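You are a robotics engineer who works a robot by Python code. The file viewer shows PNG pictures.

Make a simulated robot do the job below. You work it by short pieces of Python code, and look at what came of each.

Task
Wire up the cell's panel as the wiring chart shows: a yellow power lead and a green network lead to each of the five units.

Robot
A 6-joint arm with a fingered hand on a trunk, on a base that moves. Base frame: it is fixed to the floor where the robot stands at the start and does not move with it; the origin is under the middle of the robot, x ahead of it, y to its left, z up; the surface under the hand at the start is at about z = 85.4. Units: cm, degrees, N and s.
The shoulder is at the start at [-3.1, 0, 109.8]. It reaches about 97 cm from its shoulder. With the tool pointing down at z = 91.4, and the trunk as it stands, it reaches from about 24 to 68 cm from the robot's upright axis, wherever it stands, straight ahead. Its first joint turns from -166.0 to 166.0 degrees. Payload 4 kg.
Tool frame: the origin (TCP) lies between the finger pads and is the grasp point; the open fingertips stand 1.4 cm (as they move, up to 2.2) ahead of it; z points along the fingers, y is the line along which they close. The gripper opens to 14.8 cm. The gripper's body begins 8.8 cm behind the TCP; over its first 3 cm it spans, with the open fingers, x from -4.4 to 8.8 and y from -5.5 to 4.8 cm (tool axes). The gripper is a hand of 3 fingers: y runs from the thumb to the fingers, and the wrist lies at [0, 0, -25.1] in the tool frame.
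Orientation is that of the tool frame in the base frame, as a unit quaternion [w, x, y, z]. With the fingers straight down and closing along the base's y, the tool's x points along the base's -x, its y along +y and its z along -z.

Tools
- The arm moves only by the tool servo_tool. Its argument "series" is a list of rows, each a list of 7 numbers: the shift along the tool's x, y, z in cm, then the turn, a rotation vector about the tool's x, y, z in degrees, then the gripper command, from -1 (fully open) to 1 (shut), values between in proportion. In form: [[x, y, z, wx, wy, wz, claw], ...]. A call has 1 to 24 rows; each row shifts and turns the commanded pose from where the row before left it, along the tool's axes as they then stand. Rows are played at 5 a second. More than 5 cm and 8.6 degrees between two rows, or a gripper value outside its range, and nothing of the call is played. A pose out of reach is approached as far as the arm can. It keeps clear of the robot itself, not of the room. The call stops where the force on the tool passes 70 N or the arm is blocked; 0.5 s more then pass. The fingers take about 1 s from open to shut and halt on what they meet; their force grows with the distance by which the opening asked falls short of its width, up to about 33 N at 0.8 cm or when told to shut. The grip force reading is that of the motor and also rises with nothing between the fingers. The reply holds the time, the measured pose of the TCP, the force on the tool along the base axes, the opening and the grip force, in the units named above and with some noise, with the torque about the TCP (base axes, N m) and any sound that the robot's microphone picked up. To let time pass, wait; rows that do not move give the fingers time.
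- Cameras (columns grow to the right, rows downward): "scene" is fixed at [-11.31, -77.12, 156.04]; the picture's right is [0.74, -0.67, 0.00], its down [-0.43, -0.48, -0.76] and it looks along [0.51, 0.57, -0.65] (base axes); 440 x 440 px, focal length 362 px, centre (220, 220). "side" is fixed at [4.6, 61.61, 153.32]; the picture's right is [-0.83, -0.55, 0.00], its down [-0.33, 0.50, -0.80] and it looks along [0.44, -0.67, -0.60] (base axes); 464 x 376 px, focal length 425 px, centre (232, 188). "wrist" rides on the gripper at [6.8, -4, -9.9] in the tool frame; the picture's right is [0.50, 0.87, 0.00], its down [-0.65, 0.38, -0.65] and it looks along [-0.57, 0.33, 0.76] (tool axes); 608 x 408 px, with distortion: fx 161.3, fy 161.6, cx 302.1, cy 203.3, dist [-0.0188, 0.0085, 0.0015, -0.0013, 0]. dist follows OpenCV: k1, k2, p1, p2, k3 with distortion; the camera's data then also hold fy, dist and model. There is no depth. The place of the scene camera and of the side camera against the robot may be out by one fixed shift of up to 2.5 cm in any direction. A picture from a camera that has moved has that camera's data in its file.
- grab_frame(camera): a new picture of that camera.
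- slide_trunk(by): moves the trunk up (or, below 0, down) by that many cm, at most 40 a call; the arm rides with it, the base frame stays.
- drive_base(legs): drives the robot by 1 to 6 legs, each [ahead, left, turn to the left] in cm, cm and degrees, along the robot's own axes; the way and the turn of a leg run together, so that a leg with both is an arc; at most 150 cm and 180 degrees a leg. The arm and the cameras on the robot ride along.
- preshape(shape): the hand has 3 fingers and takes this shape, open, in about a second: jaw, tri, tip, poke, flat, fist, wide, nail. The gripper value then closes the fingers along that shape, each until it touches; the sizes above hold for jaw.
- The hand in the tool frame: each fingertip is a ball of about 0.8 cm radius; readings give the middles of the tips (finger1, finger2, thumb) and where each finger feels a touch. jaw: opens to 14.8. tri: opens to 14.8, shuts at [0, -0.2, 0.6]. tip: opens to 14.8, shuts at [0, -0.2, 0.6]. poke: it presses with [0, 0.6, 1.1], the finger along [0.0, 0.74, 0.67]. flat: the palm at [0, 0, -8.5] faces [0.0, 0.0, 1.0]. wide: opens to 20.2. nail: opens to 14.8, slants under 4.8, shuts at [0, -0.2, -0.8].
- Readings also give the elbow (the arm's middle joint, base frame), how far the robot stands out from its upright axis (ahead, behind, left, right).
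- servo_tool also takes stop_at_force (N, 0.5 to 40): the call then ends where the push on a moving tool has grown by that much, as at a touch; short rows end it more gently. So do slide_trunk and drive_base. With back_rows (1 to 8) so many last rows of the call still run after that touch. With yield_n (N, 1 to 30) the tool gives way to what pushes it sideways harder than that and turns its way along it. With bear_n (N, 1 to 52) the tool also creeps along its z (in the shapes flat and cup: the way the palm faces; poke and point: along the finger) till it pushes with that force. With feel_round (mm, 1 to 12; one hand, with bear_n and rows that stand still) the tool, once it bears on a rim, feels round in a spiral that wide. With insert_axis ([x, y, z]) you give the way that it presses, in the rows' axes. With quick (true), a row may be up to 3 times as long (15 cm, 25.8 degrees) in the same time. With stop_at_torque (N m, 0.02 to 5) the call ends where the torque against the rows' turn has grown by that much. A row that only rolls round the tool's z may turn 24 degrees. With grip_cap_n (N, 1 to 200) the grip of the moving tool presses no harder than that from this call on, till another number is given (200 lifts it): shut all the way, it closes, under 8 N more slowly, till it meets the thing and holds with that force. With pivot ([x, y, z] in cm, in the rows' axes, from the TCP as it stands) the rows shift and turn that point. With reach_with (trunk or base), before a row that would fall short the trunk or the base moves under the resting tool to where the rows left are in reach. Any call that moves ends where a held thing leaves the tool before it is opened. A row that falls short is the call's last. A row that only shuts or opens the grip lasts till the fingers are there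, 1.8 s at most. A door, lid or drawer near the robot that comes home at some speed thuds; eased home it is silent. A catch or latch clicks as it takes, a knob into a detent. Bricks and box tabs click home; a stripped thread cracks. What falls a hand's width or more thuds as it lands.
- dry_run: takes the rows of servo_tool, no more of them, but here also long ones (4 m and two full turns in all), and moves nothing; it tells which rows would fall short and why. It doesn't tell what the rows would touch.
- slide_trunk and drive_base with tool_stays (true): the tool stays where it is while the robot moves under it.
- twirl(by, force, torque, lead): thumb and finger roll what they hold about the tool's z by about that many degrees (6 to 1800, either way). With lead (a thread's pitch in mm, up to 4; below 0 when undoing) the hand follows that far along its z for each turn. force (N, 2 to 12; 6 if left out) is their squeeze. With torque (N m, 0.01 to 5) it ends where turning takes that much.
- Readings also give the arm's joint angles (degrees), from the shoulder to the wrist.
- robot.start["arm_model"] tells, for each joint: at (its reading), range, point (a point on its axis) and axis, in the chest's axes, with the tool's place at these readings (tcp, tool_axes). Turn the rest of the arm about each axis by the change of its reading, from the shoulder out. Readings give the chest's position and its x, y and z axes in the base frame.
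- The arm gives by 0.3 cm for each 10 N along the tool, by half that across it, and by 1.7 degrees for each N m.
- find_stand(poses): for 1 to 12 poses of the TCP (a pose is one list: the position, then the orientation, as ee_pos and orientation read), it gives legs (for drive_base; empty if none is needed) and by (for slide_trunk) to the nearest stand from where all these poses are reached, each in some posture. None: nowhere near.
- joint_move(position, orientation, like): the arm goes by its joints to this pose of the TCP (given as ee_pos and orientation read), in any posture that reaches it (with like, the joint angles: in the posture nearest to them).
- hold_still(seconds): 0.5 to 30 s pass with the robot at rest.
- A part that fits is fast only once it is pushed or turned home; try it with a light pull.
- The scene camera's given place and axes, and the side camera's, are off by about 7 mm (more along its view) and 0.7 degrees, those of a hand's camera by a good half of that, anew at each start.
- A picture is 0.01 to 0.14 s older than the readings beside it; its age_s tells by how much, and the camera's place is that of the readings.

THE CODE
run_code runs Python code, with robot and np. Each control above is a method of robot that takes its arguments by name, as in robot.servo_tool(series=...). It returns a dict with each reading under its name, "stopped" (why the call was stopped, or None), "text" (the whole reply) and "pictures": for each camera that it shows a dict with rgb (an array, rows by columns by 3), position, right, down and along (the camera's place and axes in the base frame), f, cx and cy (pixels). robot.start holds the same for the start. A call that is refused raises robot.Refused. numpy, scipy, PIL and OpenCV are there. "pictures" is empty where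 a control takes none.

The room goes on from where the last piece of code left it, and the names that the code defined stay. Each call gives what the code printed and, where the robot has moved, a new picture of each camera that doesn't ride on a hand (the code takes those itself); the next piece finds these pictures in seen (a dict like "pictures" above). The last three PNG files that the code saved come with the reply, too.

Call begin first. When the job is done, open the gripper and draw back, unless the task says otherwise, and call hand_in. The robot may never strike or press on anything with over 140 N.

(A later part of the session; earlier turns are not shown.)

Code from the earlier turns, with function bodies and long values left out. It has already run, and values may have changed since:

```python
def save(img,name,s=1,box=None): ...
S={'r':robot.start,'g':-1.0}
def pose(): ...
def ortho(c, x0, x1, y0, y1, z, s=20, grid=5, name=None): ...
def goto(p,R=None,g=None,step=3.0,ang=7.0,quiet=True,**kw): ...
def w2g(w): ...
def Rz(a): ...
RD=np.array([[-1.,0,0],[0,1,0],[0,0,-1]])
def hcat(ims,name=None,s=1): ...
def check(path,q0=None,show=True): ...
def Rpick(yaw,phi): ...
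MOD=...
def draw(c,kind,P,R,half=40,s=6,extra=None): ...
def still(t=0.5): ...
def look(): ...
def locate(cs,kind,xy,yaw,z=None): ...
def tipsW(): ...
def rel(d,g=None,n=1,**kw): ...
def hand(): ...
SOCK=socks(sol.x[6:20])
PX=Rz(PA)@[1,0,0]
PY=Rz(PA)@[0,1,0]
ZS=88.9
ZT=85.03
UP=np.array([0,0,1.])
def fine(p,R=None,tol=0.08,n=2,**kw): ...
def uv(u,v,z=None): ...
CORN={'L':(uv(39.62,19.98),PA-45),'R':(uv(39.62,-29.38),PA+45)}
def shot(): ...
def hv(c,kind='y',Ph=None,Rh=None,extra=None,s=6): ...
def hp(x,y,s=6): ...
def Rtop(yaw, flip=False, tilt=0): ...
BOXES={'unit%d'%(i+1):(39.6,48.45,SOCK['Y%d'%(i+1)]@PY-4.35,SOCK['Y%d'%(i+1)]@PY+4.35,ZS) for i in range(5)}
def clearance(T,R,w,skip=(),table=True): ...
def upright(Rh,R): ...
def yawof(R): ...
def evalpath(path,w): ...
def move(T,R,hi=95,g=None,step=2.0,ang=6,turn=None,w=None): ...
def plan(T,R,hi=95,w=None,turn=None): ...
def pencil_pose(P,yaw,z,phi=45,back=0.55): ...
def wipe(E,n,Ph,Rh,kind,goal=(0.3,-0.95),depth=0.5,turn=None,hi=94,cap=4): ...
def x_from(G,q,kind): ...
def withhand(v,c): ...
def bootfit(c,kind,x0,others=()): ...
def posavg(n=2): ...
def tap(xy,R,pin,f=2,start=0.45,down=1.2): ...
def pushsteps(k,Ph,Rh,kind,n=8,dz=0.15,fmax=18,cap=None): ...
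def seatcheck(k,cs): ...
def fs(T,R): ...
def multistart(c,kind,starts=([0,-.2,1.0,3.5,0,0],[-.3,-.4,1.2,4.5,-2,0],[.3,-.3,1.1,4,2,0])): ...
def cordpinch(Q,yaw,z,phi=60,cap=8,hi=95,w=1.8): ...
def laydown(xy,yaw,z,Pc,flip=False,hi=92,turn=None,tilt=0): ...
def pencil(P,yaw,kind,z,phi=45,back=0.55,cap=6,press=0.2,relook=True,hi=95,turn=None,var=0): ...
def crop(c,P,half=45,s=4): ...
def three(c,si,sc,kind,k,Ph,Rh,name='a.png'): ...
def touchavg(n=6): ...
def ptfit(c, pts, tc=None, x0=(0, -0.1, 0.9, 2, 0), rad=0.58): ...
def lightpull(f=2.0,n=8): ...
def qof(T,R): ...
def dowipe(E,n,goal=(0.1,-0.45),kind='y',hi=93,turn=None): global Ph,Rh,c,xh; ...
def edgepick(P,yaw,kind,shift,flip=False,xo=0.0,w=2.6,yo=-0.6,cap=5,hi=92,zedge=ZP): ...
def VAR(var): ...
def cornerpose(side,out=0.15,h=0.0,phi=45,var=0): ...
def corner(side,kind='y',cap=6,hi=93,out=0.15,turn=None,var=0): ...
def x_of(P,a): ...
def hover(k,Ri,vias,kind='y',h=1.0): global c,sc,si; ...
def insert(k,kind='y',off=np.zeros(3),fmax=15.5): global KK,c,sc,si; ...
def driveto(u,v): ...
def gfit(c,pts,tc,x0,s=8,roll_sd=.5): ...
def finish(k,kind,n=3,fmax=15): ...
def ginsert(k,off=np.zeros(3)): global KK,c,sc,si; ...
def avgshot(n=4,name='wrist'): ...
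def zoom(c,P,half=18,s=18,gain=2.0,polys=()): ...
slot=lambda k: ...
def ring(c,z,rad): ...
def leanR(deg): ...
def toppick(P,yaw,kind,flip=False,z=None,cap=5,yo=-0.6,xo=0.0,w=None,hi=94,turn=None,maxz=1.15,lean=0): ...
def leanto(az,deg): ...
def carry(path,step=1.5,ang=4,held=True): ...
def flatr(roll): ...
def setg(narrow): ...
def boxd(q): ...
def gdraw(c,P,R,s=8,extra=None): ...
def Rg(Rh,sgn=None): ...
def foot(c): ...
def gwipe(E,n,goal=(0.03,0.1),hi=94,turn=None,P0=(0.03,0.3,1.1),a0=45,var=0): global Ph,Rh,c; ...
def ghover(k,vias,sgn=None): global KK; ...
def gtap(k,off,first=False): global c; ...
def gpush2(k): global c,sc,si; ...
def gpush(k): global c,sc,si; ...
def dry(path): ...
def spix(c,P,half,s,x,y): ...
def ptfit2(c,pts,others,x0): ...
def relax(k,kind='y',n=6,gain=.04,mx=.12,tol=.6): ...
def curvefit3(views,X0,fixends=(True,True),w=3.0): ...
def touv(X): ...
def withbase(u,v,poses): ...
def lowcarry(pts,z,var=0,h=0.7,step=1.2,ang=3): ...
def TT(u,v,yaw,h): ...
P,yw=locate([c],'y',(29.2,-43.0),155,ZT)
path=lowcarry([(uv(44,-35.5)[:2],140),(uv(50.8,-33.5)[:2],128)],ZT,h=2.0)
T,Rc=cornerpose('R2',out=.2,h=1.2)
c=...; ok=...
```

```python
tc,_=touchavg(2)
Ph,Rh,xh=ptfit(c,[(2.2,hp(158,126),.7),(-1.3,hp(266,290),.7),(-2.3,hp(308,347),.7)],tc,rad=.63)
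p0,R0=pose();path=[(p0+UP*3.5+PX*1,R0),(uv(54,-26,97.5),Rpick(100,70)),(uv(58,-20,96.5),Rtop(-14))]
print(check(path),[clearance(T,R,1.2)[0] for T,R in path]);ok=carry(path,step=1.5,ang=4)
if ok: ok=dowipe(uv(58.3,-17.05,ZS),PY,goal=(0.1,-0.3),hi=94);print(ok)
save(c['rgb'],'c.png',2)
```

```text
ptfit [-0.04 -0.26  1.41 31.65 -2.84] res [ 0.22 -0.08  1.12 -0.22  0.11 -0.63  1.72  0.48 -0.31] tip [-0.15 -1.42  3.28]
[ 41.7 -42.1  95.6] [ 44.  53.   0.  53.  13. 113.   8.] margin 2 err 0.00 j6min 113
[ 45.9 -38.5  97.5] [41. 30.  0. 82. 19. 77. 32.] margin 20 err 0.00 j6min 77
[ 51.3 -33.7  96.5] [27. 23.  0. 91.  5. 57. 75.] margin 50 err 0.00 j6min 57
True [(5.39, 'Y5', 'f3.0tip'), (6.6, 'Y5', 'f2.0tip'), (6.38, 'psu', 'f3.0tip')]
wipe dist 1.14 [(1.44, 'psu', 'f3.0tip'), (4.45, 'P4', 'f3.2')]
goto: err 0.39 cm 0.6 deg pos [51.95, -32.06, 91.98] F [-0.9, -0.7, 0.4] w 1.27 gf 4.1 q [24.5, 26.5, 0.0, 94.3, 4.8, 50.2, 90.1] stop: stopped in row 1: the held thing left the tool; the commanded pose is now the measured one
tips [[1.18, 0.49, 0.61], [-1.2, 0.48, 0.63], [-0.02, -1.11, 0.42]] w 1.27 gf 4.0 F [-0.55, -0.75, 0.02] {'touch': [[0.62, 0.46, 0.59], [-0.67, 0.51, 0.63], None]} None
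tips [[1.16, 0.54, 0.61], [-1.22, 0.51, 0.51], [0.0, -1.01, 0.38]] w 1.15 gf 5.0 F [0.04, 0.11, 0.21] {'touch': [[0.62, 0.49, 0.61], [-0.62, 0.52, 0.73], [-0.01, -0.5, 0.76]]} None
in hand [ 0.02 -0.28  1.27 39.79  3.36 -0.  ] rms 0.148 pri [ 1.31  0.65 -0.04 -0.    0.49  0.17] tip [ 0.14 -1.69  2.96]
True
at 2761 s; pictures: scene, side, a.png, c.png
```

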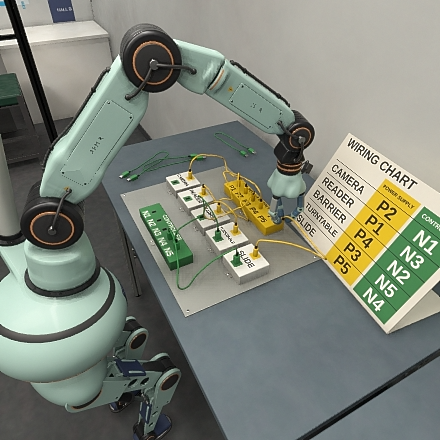

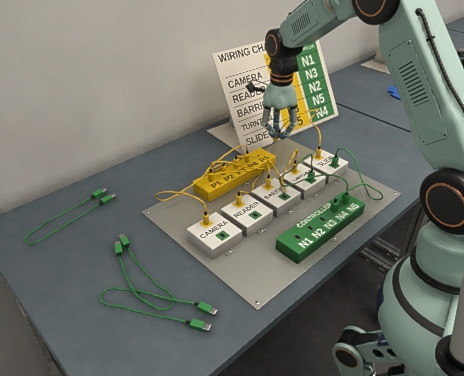

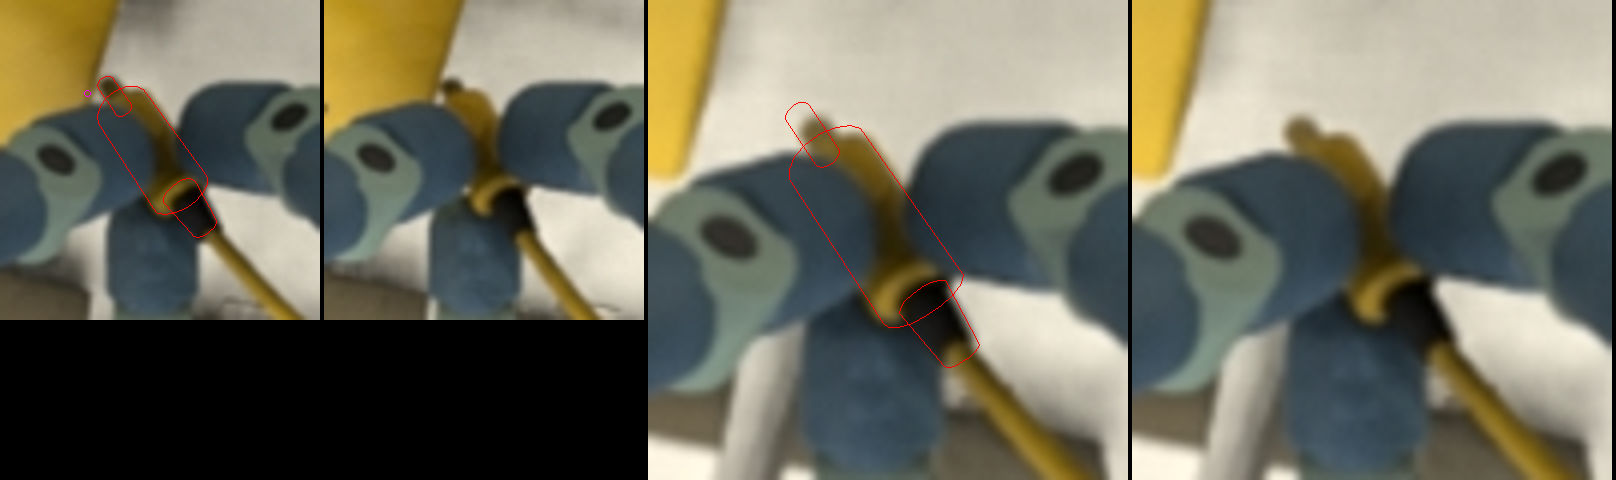

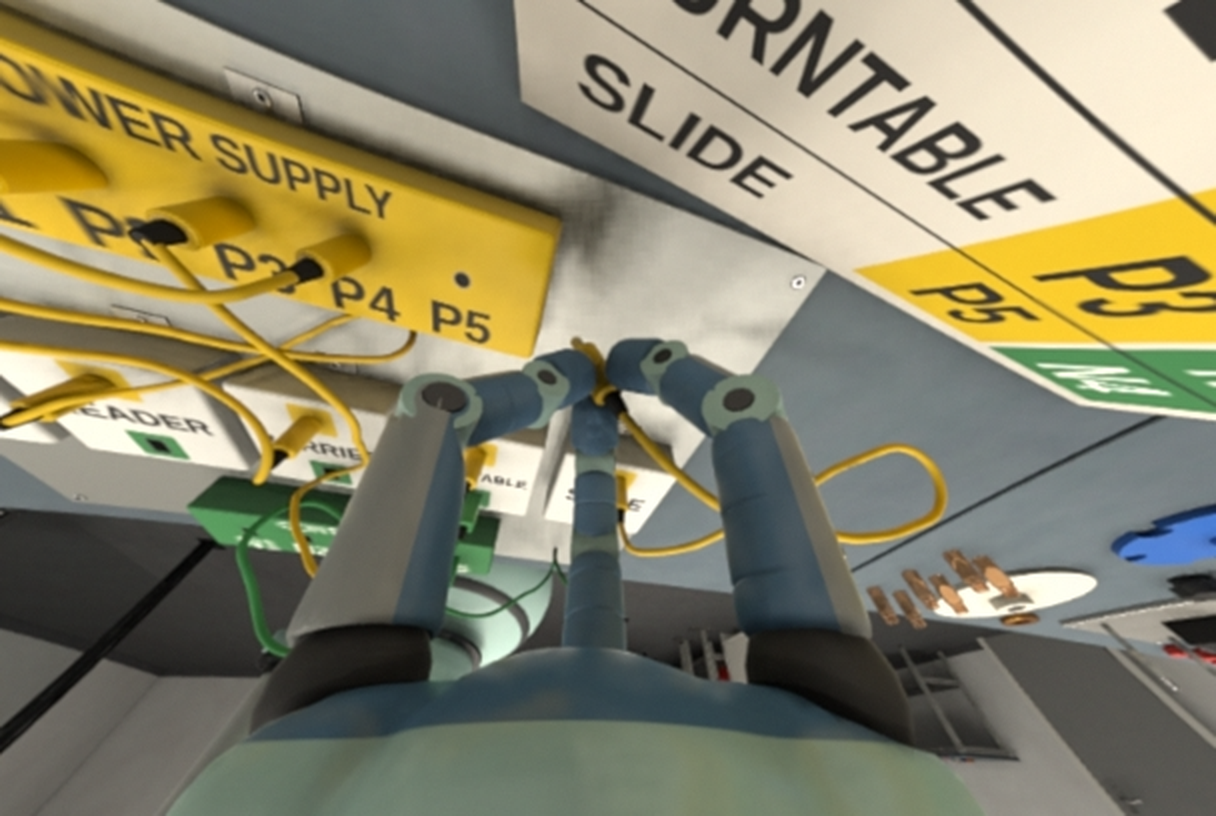

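```python
tc,_=touchavg(2)
Ph,Rh,xh=ptfit(c,[(2.2,hp(168,131),.7),(-1.3,hp(264,291),.7),(-2.3,hp(308,346),.7)],tc,rad=.63)
def wipe(E,n,Ph,Rh,kind,goal=(0.3,-0.95),depth=0.5,turn=None,hi=94,cap=4):
    L=MOD[kind]['L'];pin=Ph+L*Rh[:,0];a=Rh[:,0];G=Ph+a*(0.6-Ph[2])/a[2];Lr=np.linalg.norm(pin-G)
    d=np.array([goal[0]-pin[0],goal[1]-pin[1],0]);dist=np.linalg.norm(d);d/=dist
    w=RD@-d;R=Rz(np.degrees(np.arctan2(n[1],n[0])-np.arctan2(w[1],w[0])))@RD
    half=.2 if kind=='y' else .4
    T0=E-n*(half+.25)-UP*depth-R@pin
    print('wipe dist %.2f'%dist,clearance(T0,R,1.3))
    move(T0+UP*1.5,R,hi,turn=turn,step=1.5,ang=5);fine(T0+UP*1.0,R,n=1)
    r=goto(T0,R,step=.25,stop_at_force=2.5,grip_cap_n=cap);off=np.array([0,0,pose()[0][2]-T0[2]]) if r['stopped'] else np.zeros(3);ims=[hv(shot(),kind,Ph,Rh,extra=[E],s=4)]
    if off[2]>0.35: print('too high');S['ims']=ims;return False
    for s in (.35,.7,1.0):
        q=pin+d*dist*s;q[2]=0.6+np.sqrt(max(.1,Lr**2-np.sum((q-G)[:2]**2)))
        r=goto(E-n*half-UP*depth-R@q+off*(1-s),R,step=.25,stop_at_force=8)
        if r['stopped'] and 'left the tool' in r['stopped'] and r.get('touch'): r=goto(E-n*half-UP*depth-R@q+off*(1-s),R,step=.25,stop_at_force=8)
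        if r['stopped']: break
    still();hand();S['c']=shot();S['ims']=ims;S['guess']=(G,q)
    rel(-n*0.25+UP*1.5,None,3);return True
ok=dowipe(uv(58.3,-17.05,ZS),PY,goal=(0.1,-0.3),hi=93);print(ok)
```

```text
ptfit [-0.09 -0.19  1.45 28.51 -3.46] res [-0.1   0.03  1.39 -0.12 -0.75 -0.2   0.25 -0.22 -0.33] tip [-0.22 -1.24  3.38]
wipe dist 1.00 [(1.53, 'psu', 'f3.0tip'), (4.58, 'P4', 'f3.2')]
goto: err 0.36 cm 0.6 deg pos [51.84, -31.62, 92.0] F [0.1, -0.6, 0.2] w 1.27 gf 3.8 q [24.1, 26.4, 0.0, 94.2, 5.1, 51.1, 96.9] stop: stopped in row 3: the held thing left the tool; the commanded pose is now the measured one
tips [[1.28, 0.5, 0.64], [-1.2, 0.51, 0.56], [0.0, -1.01, 0.38]] w 1.27 gf 4.0 F [-0.03, -1.13, -0.01] {'touch': [[0.72, 0.48, 0.54], [-0.56, 0.48, 0.52], None]} None
tips [[1.15, 0.49, 0.63], [-1.16, 0.39, 0.48], [0.0, -1.01, 0.38]] w 1.14 gf 5.3 F [0.28, 0.17, -0.23] {'touch': [[0.64, 0.45, 0.68], [-0.63, 0.47, 0.51], [-0.03, -0.27, 0.69]]} None
in hand [ 0.06 -0.14  1.26 24.35  3.71  0.  ] rms 0.150 pri [0.73 0.58 0.4  0.   0.22 0.19] tip [ 0.2  -1.04  3.26]
True
at 2775 s; pictures: scene, side, a.png
```

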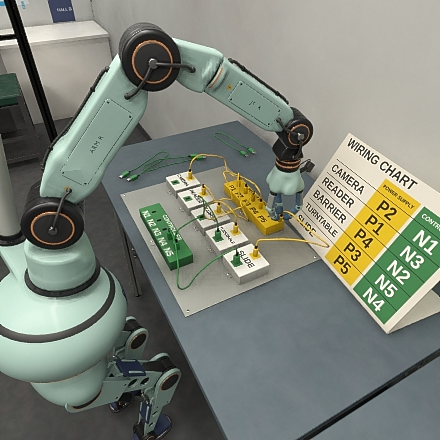

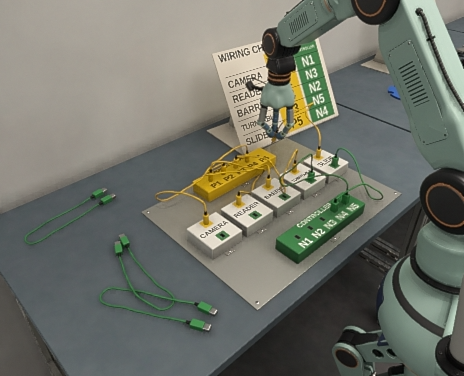

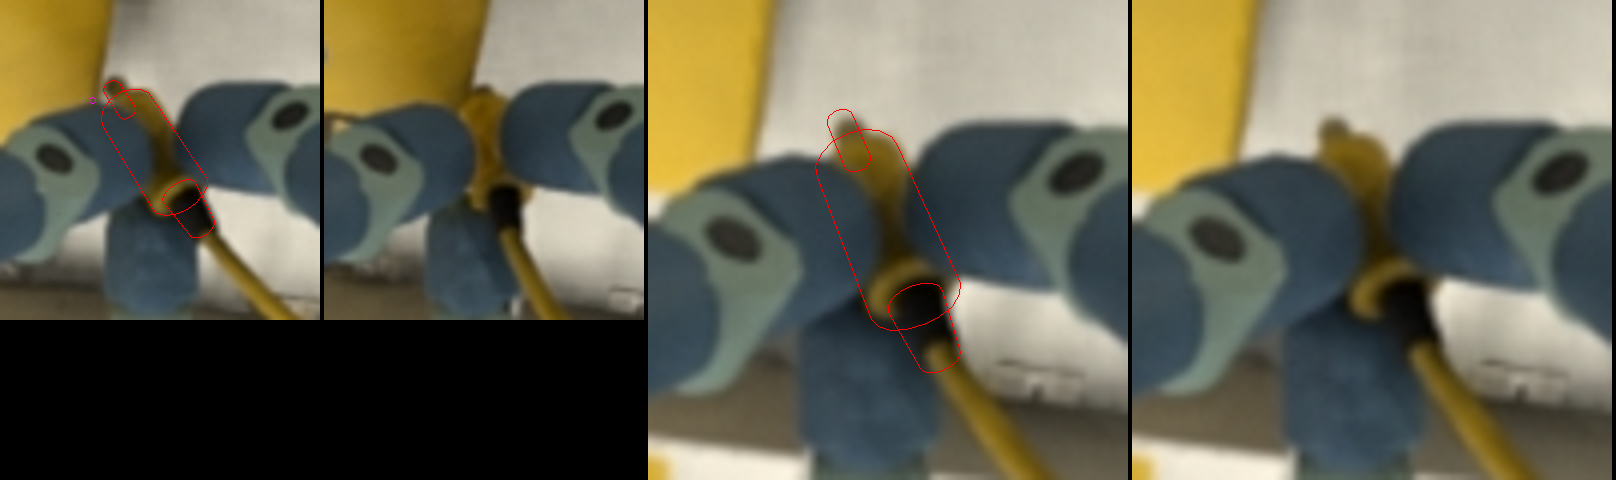

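```python
tc,_=touchavg(3)
Ph,Rh,xh=ptfit(c,[(2.2,hp(202,130),.7),(-1.3,hp(262,290),.7),(-2.3,hp(289,346),.7)],tc,rad=.63);pin=Ph+2.2*Rh[:,0]
for yaw in (-14,16,31,46,61,76,106,136):
    Ri=upright(Rh,Rtop(yaw));T=SOCK['P5']-Ri@pin;print(yaw,clearance(T-UP*1.3,Ri,1.3),clearance(T-UP*1.0,Ri,1.8)[0],qof(T,Ri))
```

```text
ptfit [-0.03 -0.    1.59 18.54 -0.81] res [ 0.61 -0.12  1.64 -0.45  0.59 -0.51  2.27  0.35 -1.68] tip [-0.06 -0.7   3.67]
-14 [(-1.16, 'P4', 'f3.1'), (0.57, 'psu', 'f3.0tip')] (-1.26, 'P4', 'f3.1') (array([ 10.,  26.,   0.,  95., -22.,  52., 108.]), np.float64(0.0), 52)
16 [(0.43, 'P4', 'f3.1'), (0.57, 'psu', 'f3.0tip')] (0.46, 'P4', 'f3.1') (array([ 11.,  21.,   0., 104., -23.,  38.,  81.]), np.float64(0.0), 43)
31 [(0.57, 'psu', 'f3.0tip'), (1.41, 'P4', 'f3.1')] (0.79, 'psu', 'f3.0tip') (array([ 13.,  19.,   0., 108., -21.,  32.,  64.]), np.float64(0.0), 39)
46 [(0.57, 'psu', 'f3.0tip'), (1.44, 'P4', 'f1.1')] (0.79, 'psu', 'f3.0tip') (array([ 15.,  17.,   0., 111., -13.,  26.,  41.]), np.float64(0.0), 36)
61 [(0.57, 'psu', 'f3.0tip'), (0.95, 'P4', 'f1.1')] (0.79, 'psu', 'f3.0tip') (array([ 18.,  17.,   0., 112.,  -1.,  23.,  13.]), np.float64(0.0), 35)
76 [(0.57, 'psu', 'f3.0tip'), (0.66, 'P4', 'f1.1')] (0.7, 'P4', 'f1.0') (array([ 21.,  17.,   0., 112.,  15.,  24., -18.]), np.float64(0.0), 35)
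106 [(0.57, 'psu', 'f3.0tip'), (0.9, 'P4', 'f1.0')] (0.79, 'psu', 'f3.0tip') (array([ 26.,  19.,   0., 109.,  31.,  34., -65.]), np.float64(0.0), 38)
136 [(0.57, 'psu', 'f3.0tip'), (1.82, 'P4', 'f1.0')] (0.79, 'psu', 'f3.0tip') (array([ 28.,  24.,   0., 100.,  32.,  47., -95.]), np.float64(0.0), 47)
at 2777 s; pictures: scene, side
```

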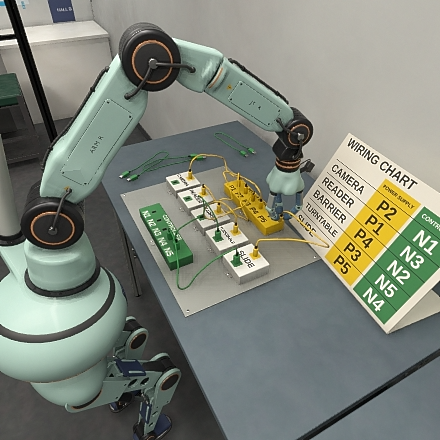

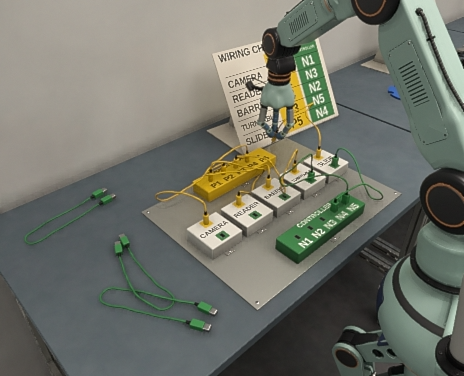

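```python
Ri=upright(Rh,Rtop(38));p0=pose()[0]
hover('P5',Ri,[[p0[0],p0[1],95.5]],h=1.0);tc,tp_=touchavg(5);print(tc,tp_);c=avgshot(2)
hcat([hv(c,s=8,extra=[SOCK['P5']]),hv(c,'y',Ph,Rh,s=8)],'a.png');save(c['rgb'],'c.png',2)
```

```text
tips [[1.15, 0.49, 0.63], [-1.2, 0.5, 0.64], [0.01, -1.02, 0.29]] w 1.23 gf 4.7 F [0.14, 0.0, -0.16] {'touch': [[0.68, 0.5, 0.66], [-0.56, 0.5, 0.53], [0.0, -0.31, 0.58]]} None
sockoff [-0.03  0.09  0.  ]
[[ 0.7   0.41  0.61]
 [-0.59  0.5   0.5 ]
 [ 0.02 -0.3   0.59]] [[ 1.31  0.46  0.55]
 [-1.28  0.37  0.56]
 [ 0.   -1.02  0.4 ]]
at 2787 s; pictures: scene, side, a.png, c.png
```

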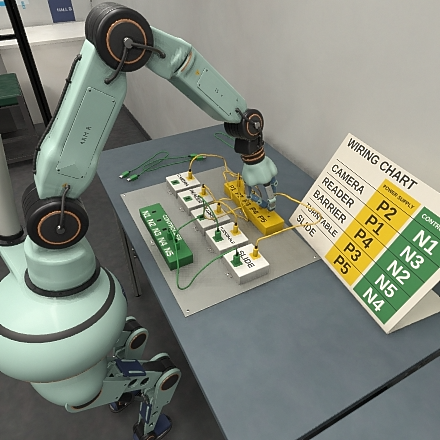

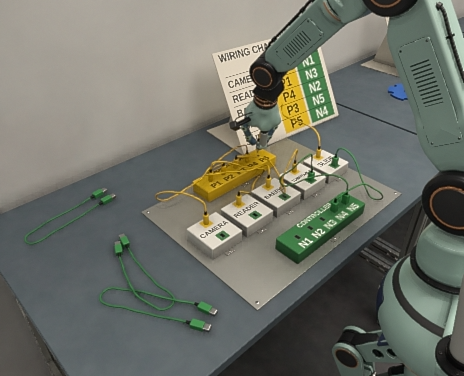

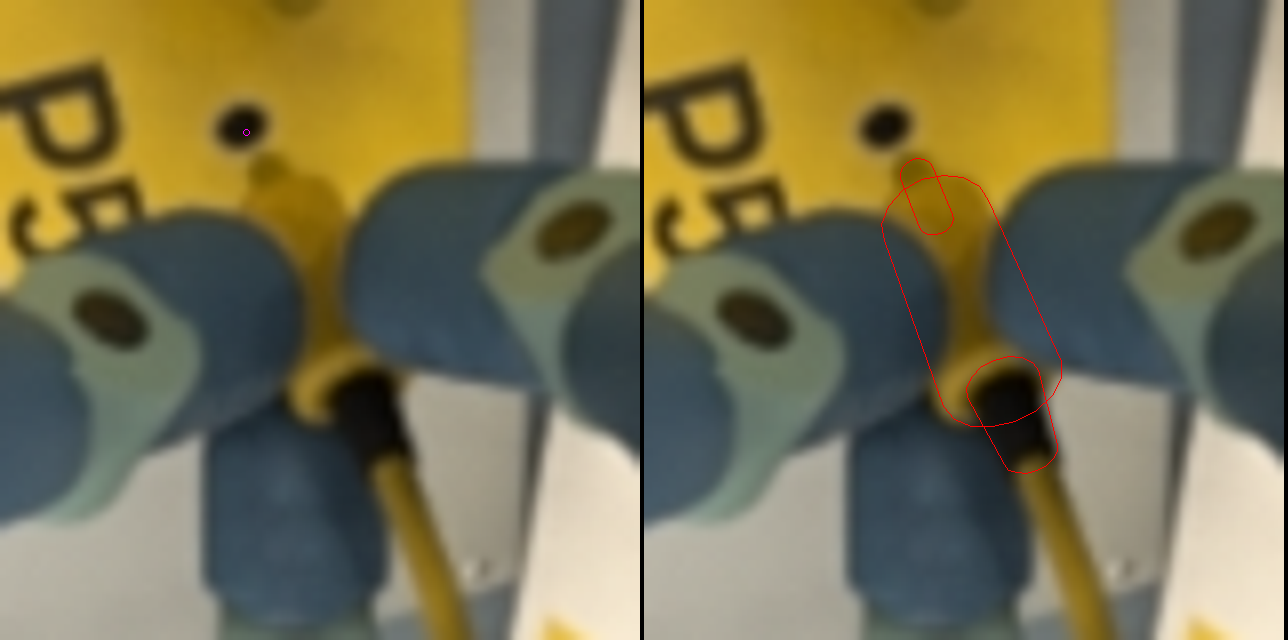

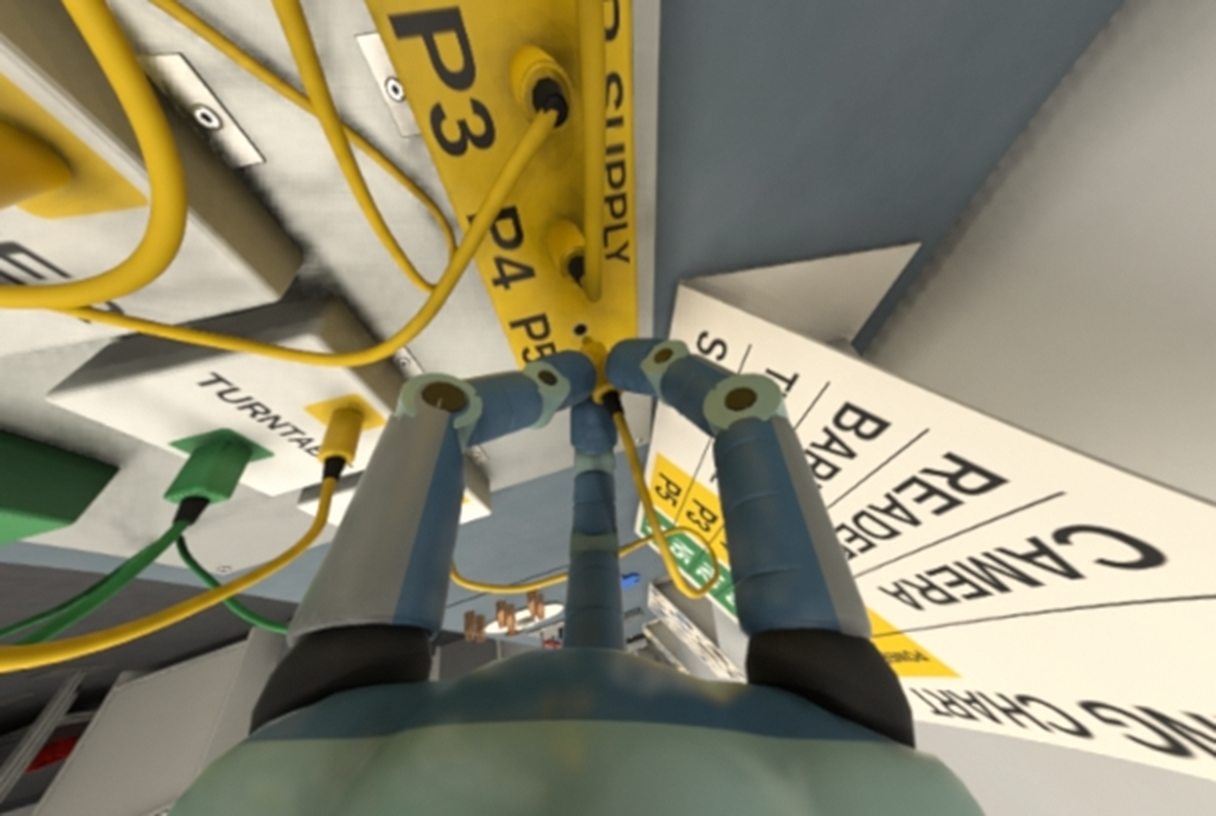

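```python
Ph,Rh,xh=ptfit(c,[(2.2,hp(268,172,8),.7),(-1.3,hp(348,386,8),.7),(-2.3,hp(388,460,8),.7)],tc,rad=.58)
print(insert('P5',off=np.array([-.02,.06,0])));save(c['rgb'],'c.png',2)
```

```text
ptfit [-0.   -0.04  1.54 19.   -0.82] res [ 0.22 -0.16  1.65 -0.38  0.02 -0.24  2.32  1.   -0.56] tip [-0.04 -0.76  3.62]
tap at [-0.03  0.05] -> tip off [-0.07 -0.04 -0.2 ] F [ 0.18 -0.1  -0.08] stopped
tip [-0.11 -0.11 -0.41] F [0.02 0.39 2.43] gf 10.0 tips [ 1.17  0.41  0.45 -1.15  0.44  0.44 -0.05 -0.83  0.3 ] []
tip [-0.14 -0.06 -0.42] F [-0.35 -0.42  3.49] gf 10.7 tips [ 1.17  0.41  0.45 -1.15  0.44  0.44 -0.05 -0.83  0.3 ] []
tip [-0.18  0.03 -0.77] F [-0.21 -0.54  6.37] gf 9.9 tips [ 1.17  0.41  0.45 -1.15  0.44  0.44 -0.05 -0.83  0.3 ] []
tip [-0.12  0.02 -0.76] F [ 0.21 -0.36  7.6 ] gf 10.2 tips [ 1.21  0.55  0.49 -1.22  0.45  0.58 -0.05 -0.83  0.3 ] []
tip [-0.18 -0.01 -0.8 ] F [-0.22 -0.5   9.57] gf 10.0 tips [ 1.21  0.55  0.49 -1.14  0.52  0.51 -0.01 -0.66  0.35] []
tip [-0.23  0.09 -0.8 ] F [-0.44 -0.21 11.57] gf 10.2 tips [ 1.21  0.62  0.47 -1.08  0.63  0.55 -0.01 -0.66  0.35] []
tip [-0.12  0.05 -1.3 ] F [-1.34 -0.05  9.72] gf 10.4 tips [ 1.18  0.44  0.55 -1.08  0.63  0.55 -0.01 -0.66  0.35] ['heard: snap']
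tip [-0.16  0.07 -1.33] F [-1.02 -0.4  11.39] gf 10.0 tips [ 1.26  0.61  0.55 -1.08  0.63  0.55 -0.01 -0.66  0.35] []
tip [-0.19  0.16 -1.4 ] F [-1.53  1.39 15.59] gf 10.2 tips [ 1.26  0.61  0.55 -1.16  0.66  0.48 -0.02 -0.73  0.19] []
pull F [-0.83, 0.05, -2.4] after 3 steps
True
at 2809 s; pictures: scene, side, a.png, c.png
```

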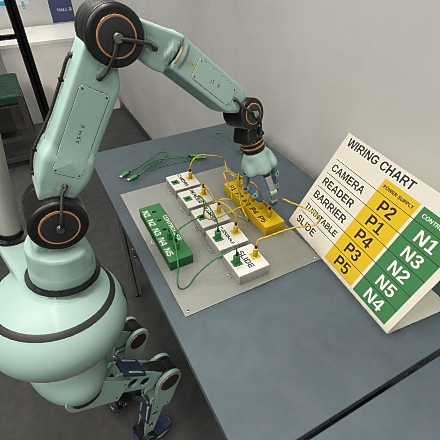

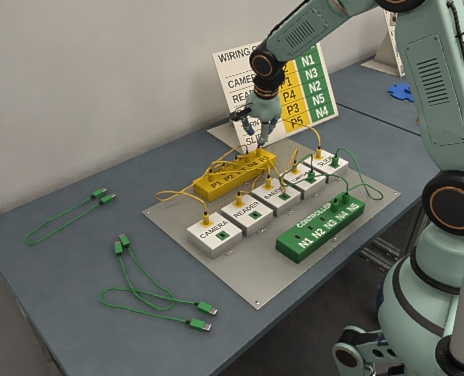

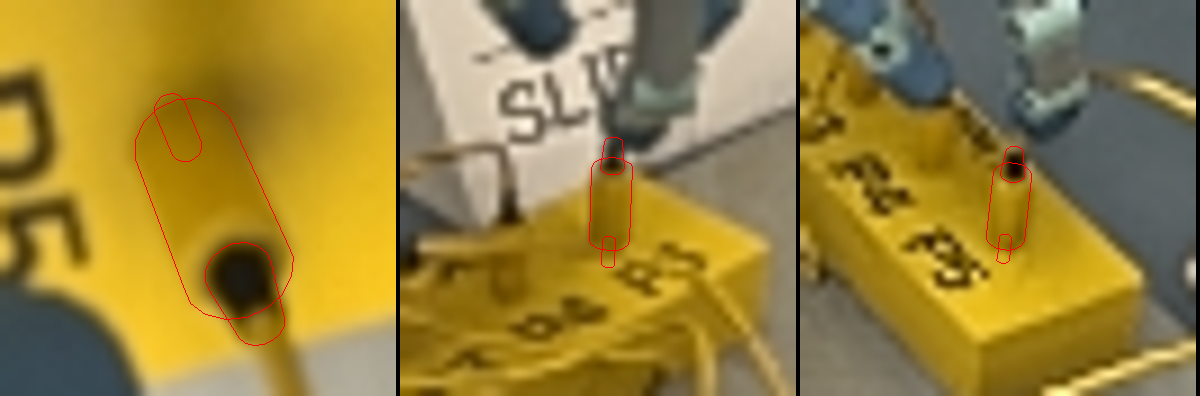

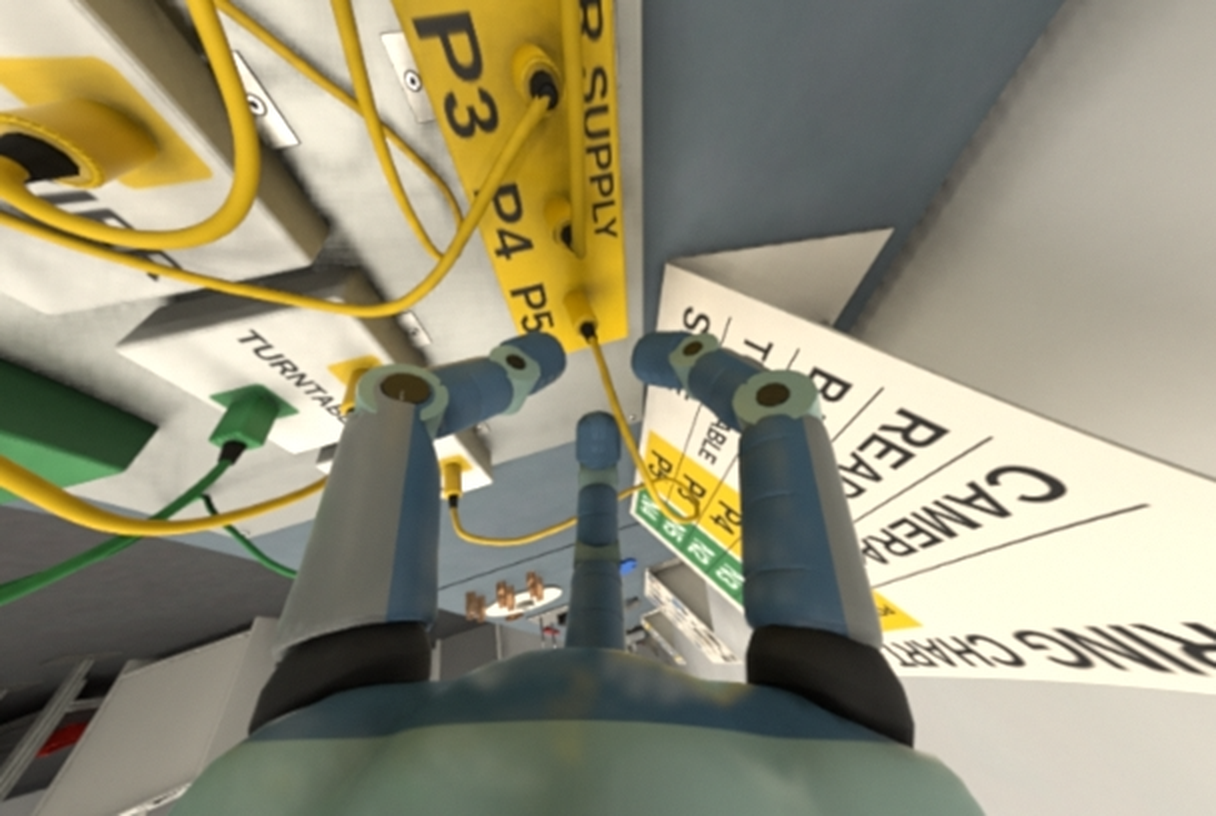

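```python
r=rel(UP*12,None,6,stop_at_force=3)
for k in ('body','tip','boot'): print(k,MOD['g'][k].min(0),MOD['g'][k].max(0))
si=avgshot(4,'side');ortho(si,25,90,-5,40,ZT+.4,16,5,'a.png');
```

```text
body [-1.3  -0.76 -0.6 ] [1.3  0.76 0.6 ]
tip [ 1.3  -0.57 -0.4 ] [2.45 0.57 0.4 ]
boot [-2.25 -0.38 -0.38] [-1.3   0.38  0.38]
at 2814 s; pictures: scene, side, a.png
```

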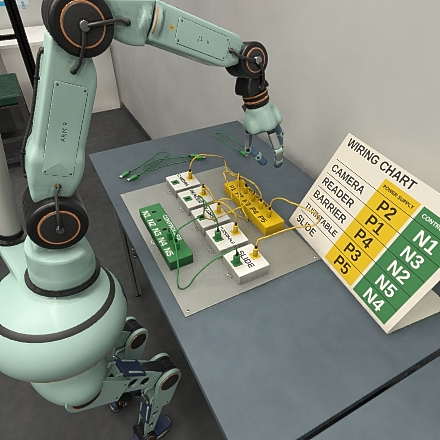

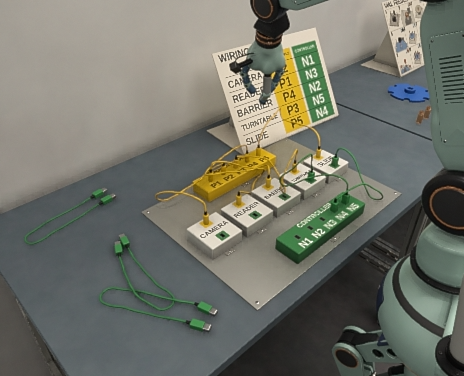

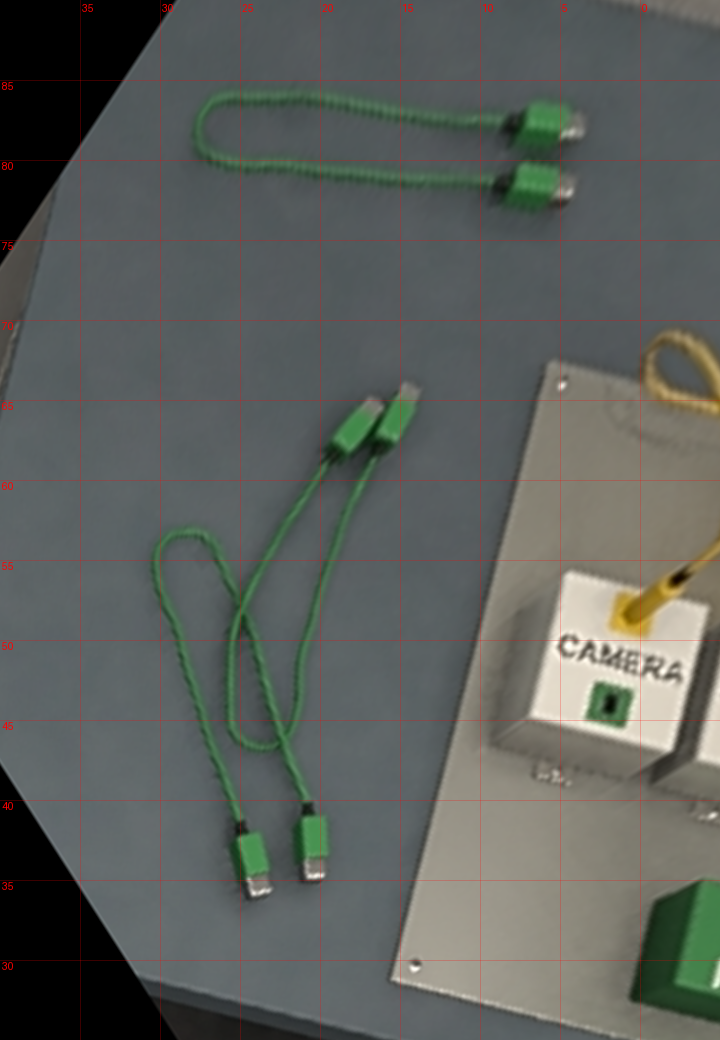

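```python
goto(np.array([44,-18,112.]),Rtop(50),step=3,ang=6);driveto(8,16);still();print(pose()[0])
move(np.array([50,16,97.]),Rtop(76),hi=112,g=w2g(6));c=avgshot(4);ortho(c,32,68,10,34,ZT+.3,30,2,'a.png');save(c['rgb'],'c.png',2)
```

```text
base [11.85, 13.29, -0.2] uv 8.200249917513792 15.805141609309137 None
[ 49.85   5.99 111.75]
at 2824 s; pictures: scene, side, a.png, c.png
```

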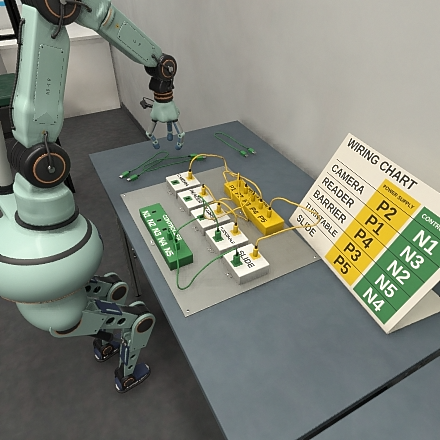

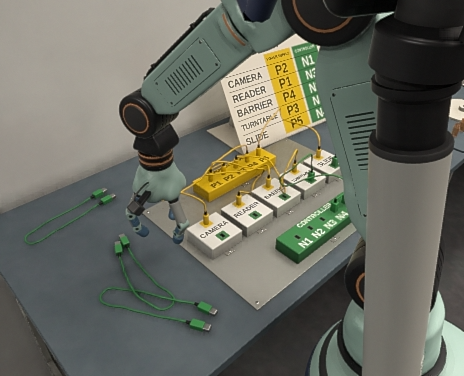

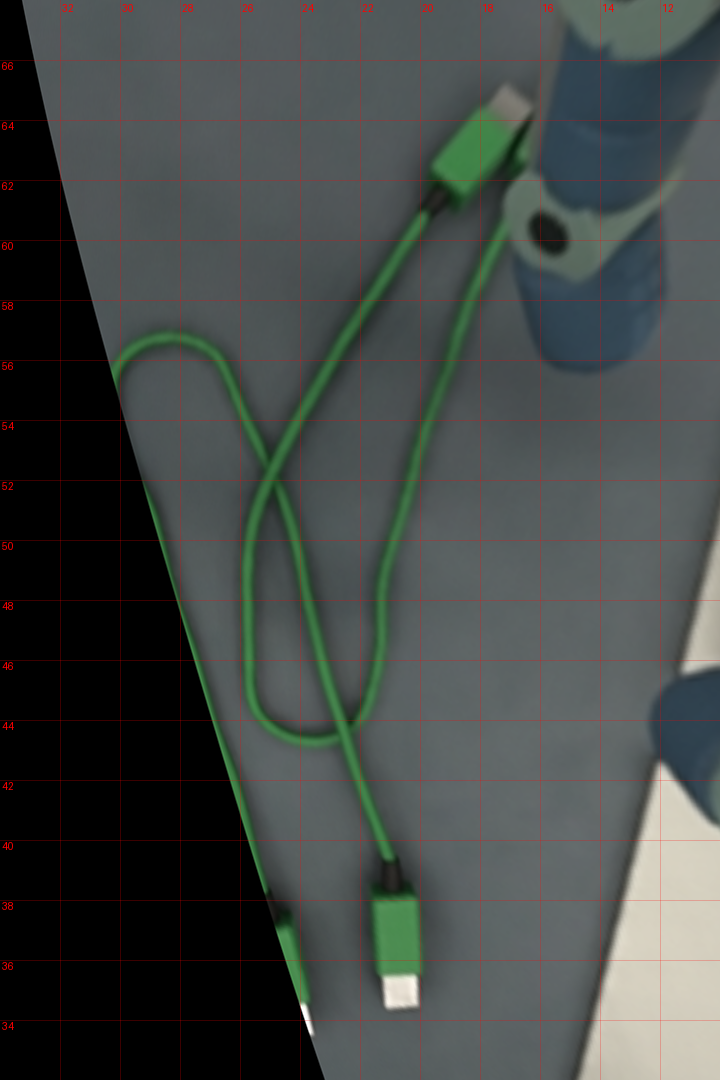

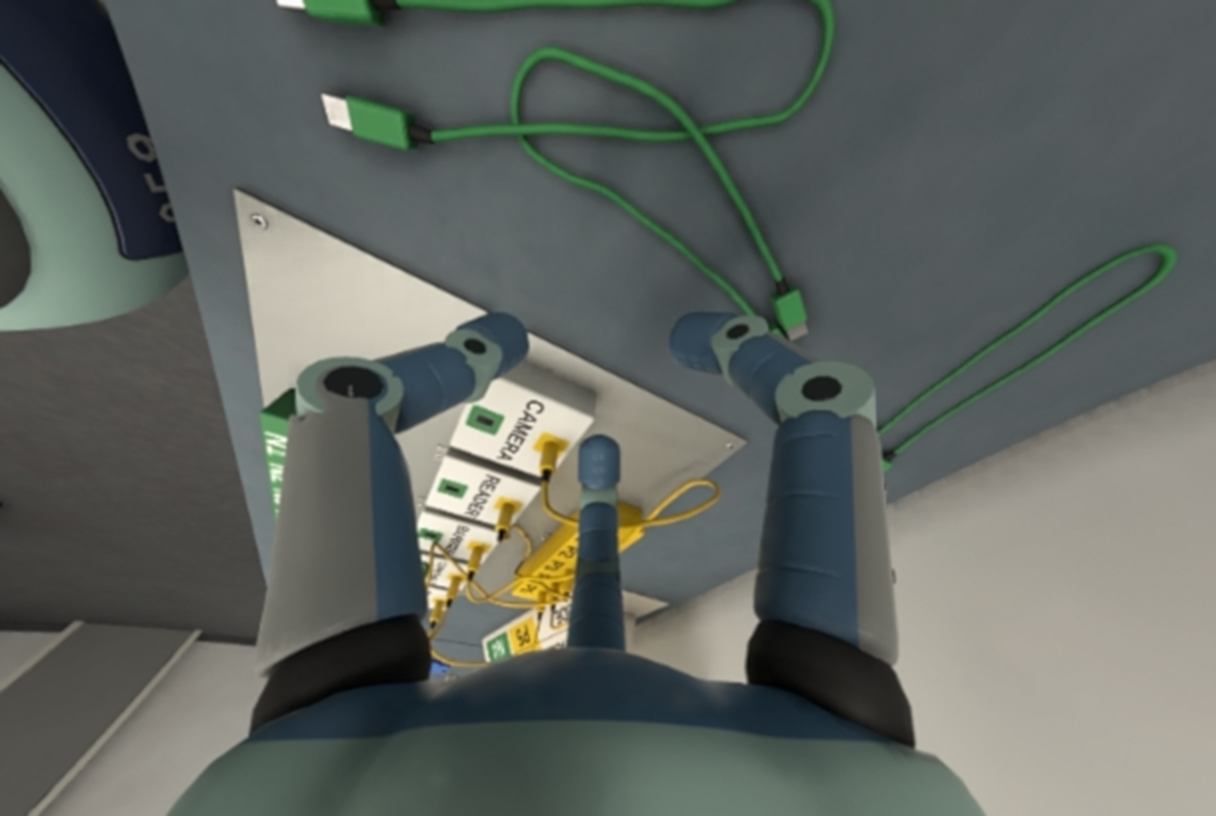

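```python
A_=np.array([43.6,22.5,ZT+.3]);B_=np.array([52.3,24.9,ZT+.3])
c1=c
move(np.array([47,20,91.5]),Rtop(76),hi=92,g=w2g(7));c=avgshot(5)
hcat([zoom(c1,A_,18,12,1.6),zoom(c1,B_,18,12,1.6),zoom(c,A_,24,9,1.6),zoom(c,B_,24,9,1.6)],'a.png')
```

```text
at 2826 s; pictures: scene, side, a.png
```

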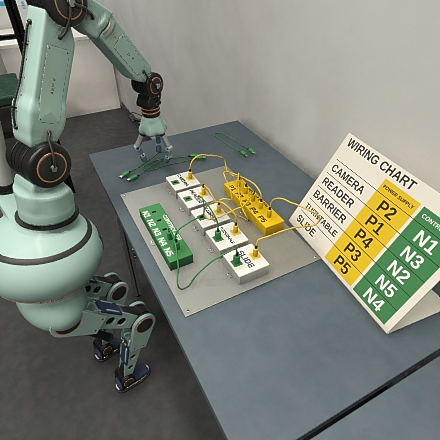

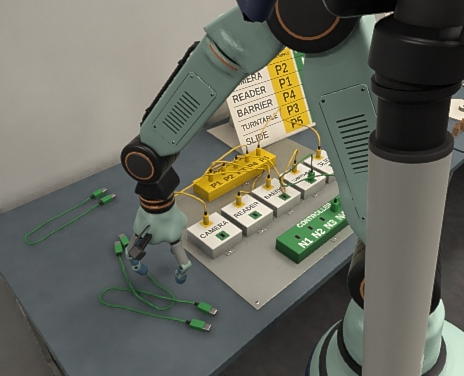

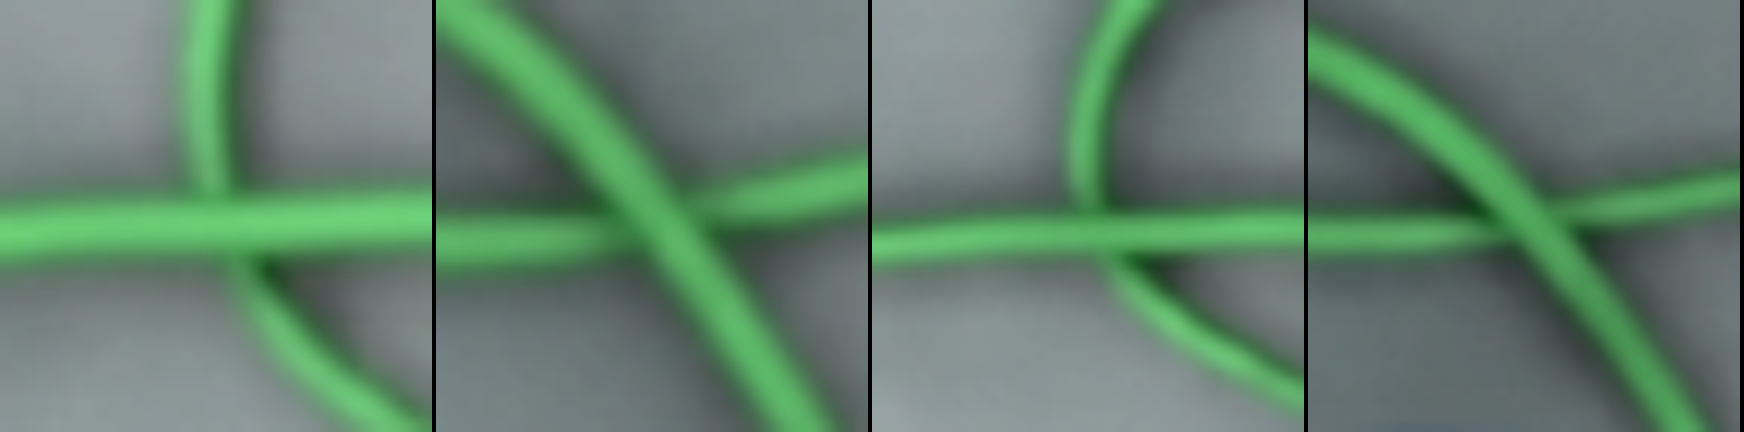

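```python
rel(UP*6,None,2);driveto(12,17);still()
yd=12;R=Rtop(90+yd);D=Rz(yd)[:,0];th=np.array([55.2,28.2,ZT+.87]);T=th-R@[0,-2.3,.6];print(T,qof(T,R),qof(T+D*19,R))
move(T+UP*3,R,hi=95,g=w2g(3),w=3);c=look();ortho(c,46,66,18,36,ZT+.3,30,2,'a.png');print(tipsW());save(c['rgb'],'c.png',2)
```

```text
base [16.0, 13.5, -0.2] uv 12.16979777157559 17.033673185750448 None
[57.45 28.68 86.5 ] (array([-19.,  24.,   0., 109.,  -5.,  37.,  11.]), np.float64(0.0), 38) (array([-17.,  50.,   0.,  58.,  -3.,  63.,   6.]), np.float64(0.0), 52)
[[58.05 30.86 89.07]
 [58.93 27.01 89.12]
 [55.15 28.17 89.16]]
at 2831 s; pictures: scene, side, a.png, c.png
```

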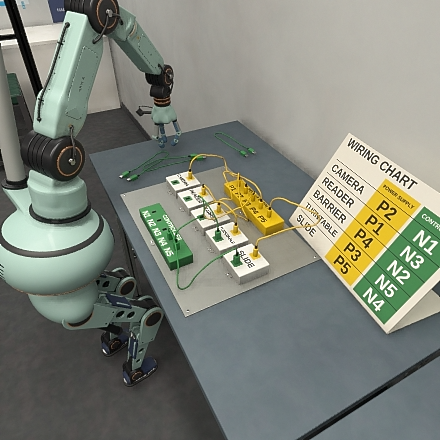

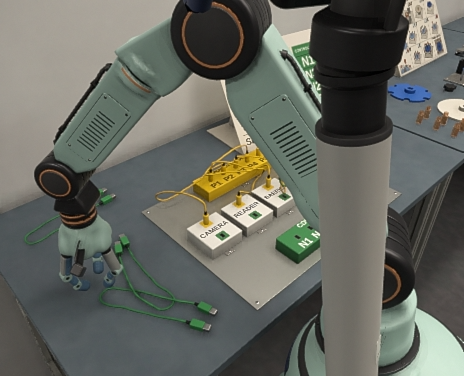

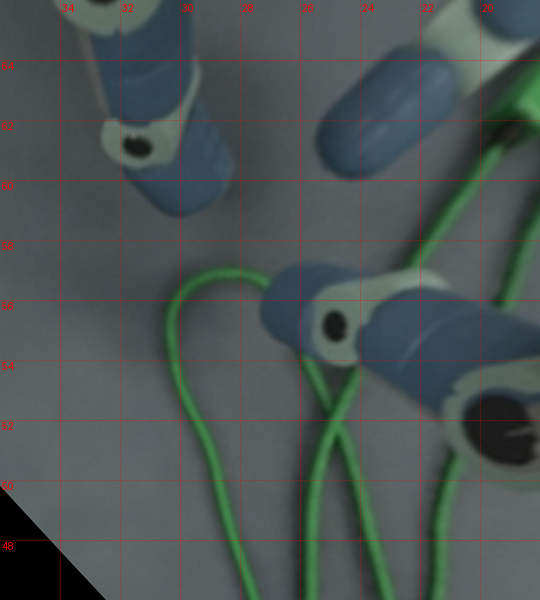

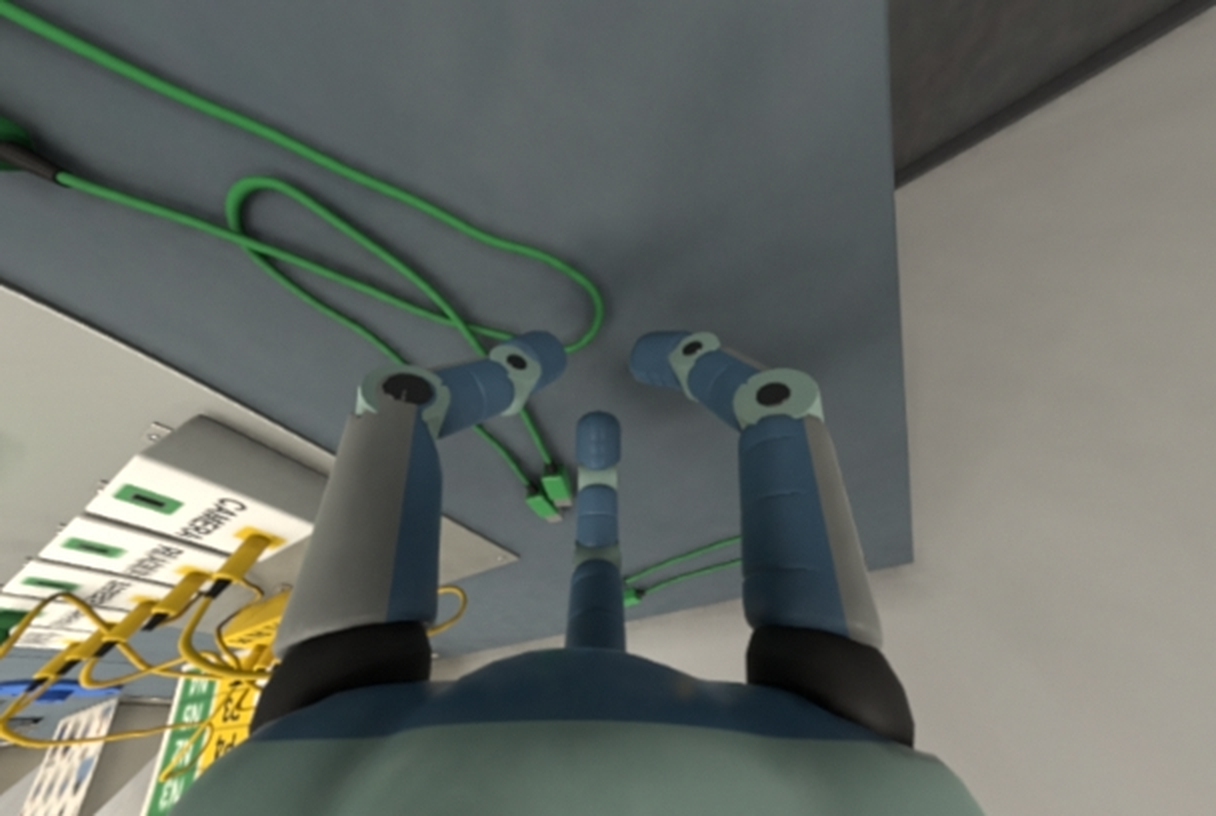

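```python
fine(T+UP*.8,R,n=1);r=rel(-UP*1.2,None,8,stop_at_force=2.5);still();print(tipsW()[:,2]-ZT,S['r']['mean force'])
rel(UP*.08);still();print(tipsW()[:,2]-ZT,S['r']['mean force']);T1=pose()[0].copy();ims=[]
for s in (5,10,14):
    r=goto(T1+D*s,R,step=.6,stop_at_force=6);still();print(s,S['r']['mean force'],tipsW()[:,2]-ZT);si=avgshot(2,'side');ims.append(ortho(si,32,78,10,38,ZT+.3,14,5))
    if r['stopped']: break
hcat(ims,'a.png');c=shot();save(c['rgb'],'c.png',2)
```

```text
[0.91 0.96 1.03] [0.24, -0.01, 0.03]
[1.05 1.1  0.99] [-0.22, -0.06, 0.25]
5 [-0.08, 0.09, 0.06] [1.08 1.13 1.19]
10 [-0.65, -0.57, 1.76] [0.98 1.03 0.95]
14 [-0.66, 0.03, 0.83] [0.99 1.04 0.96]
at 2845 s; pictures: scene, side, a.png, c.png
```

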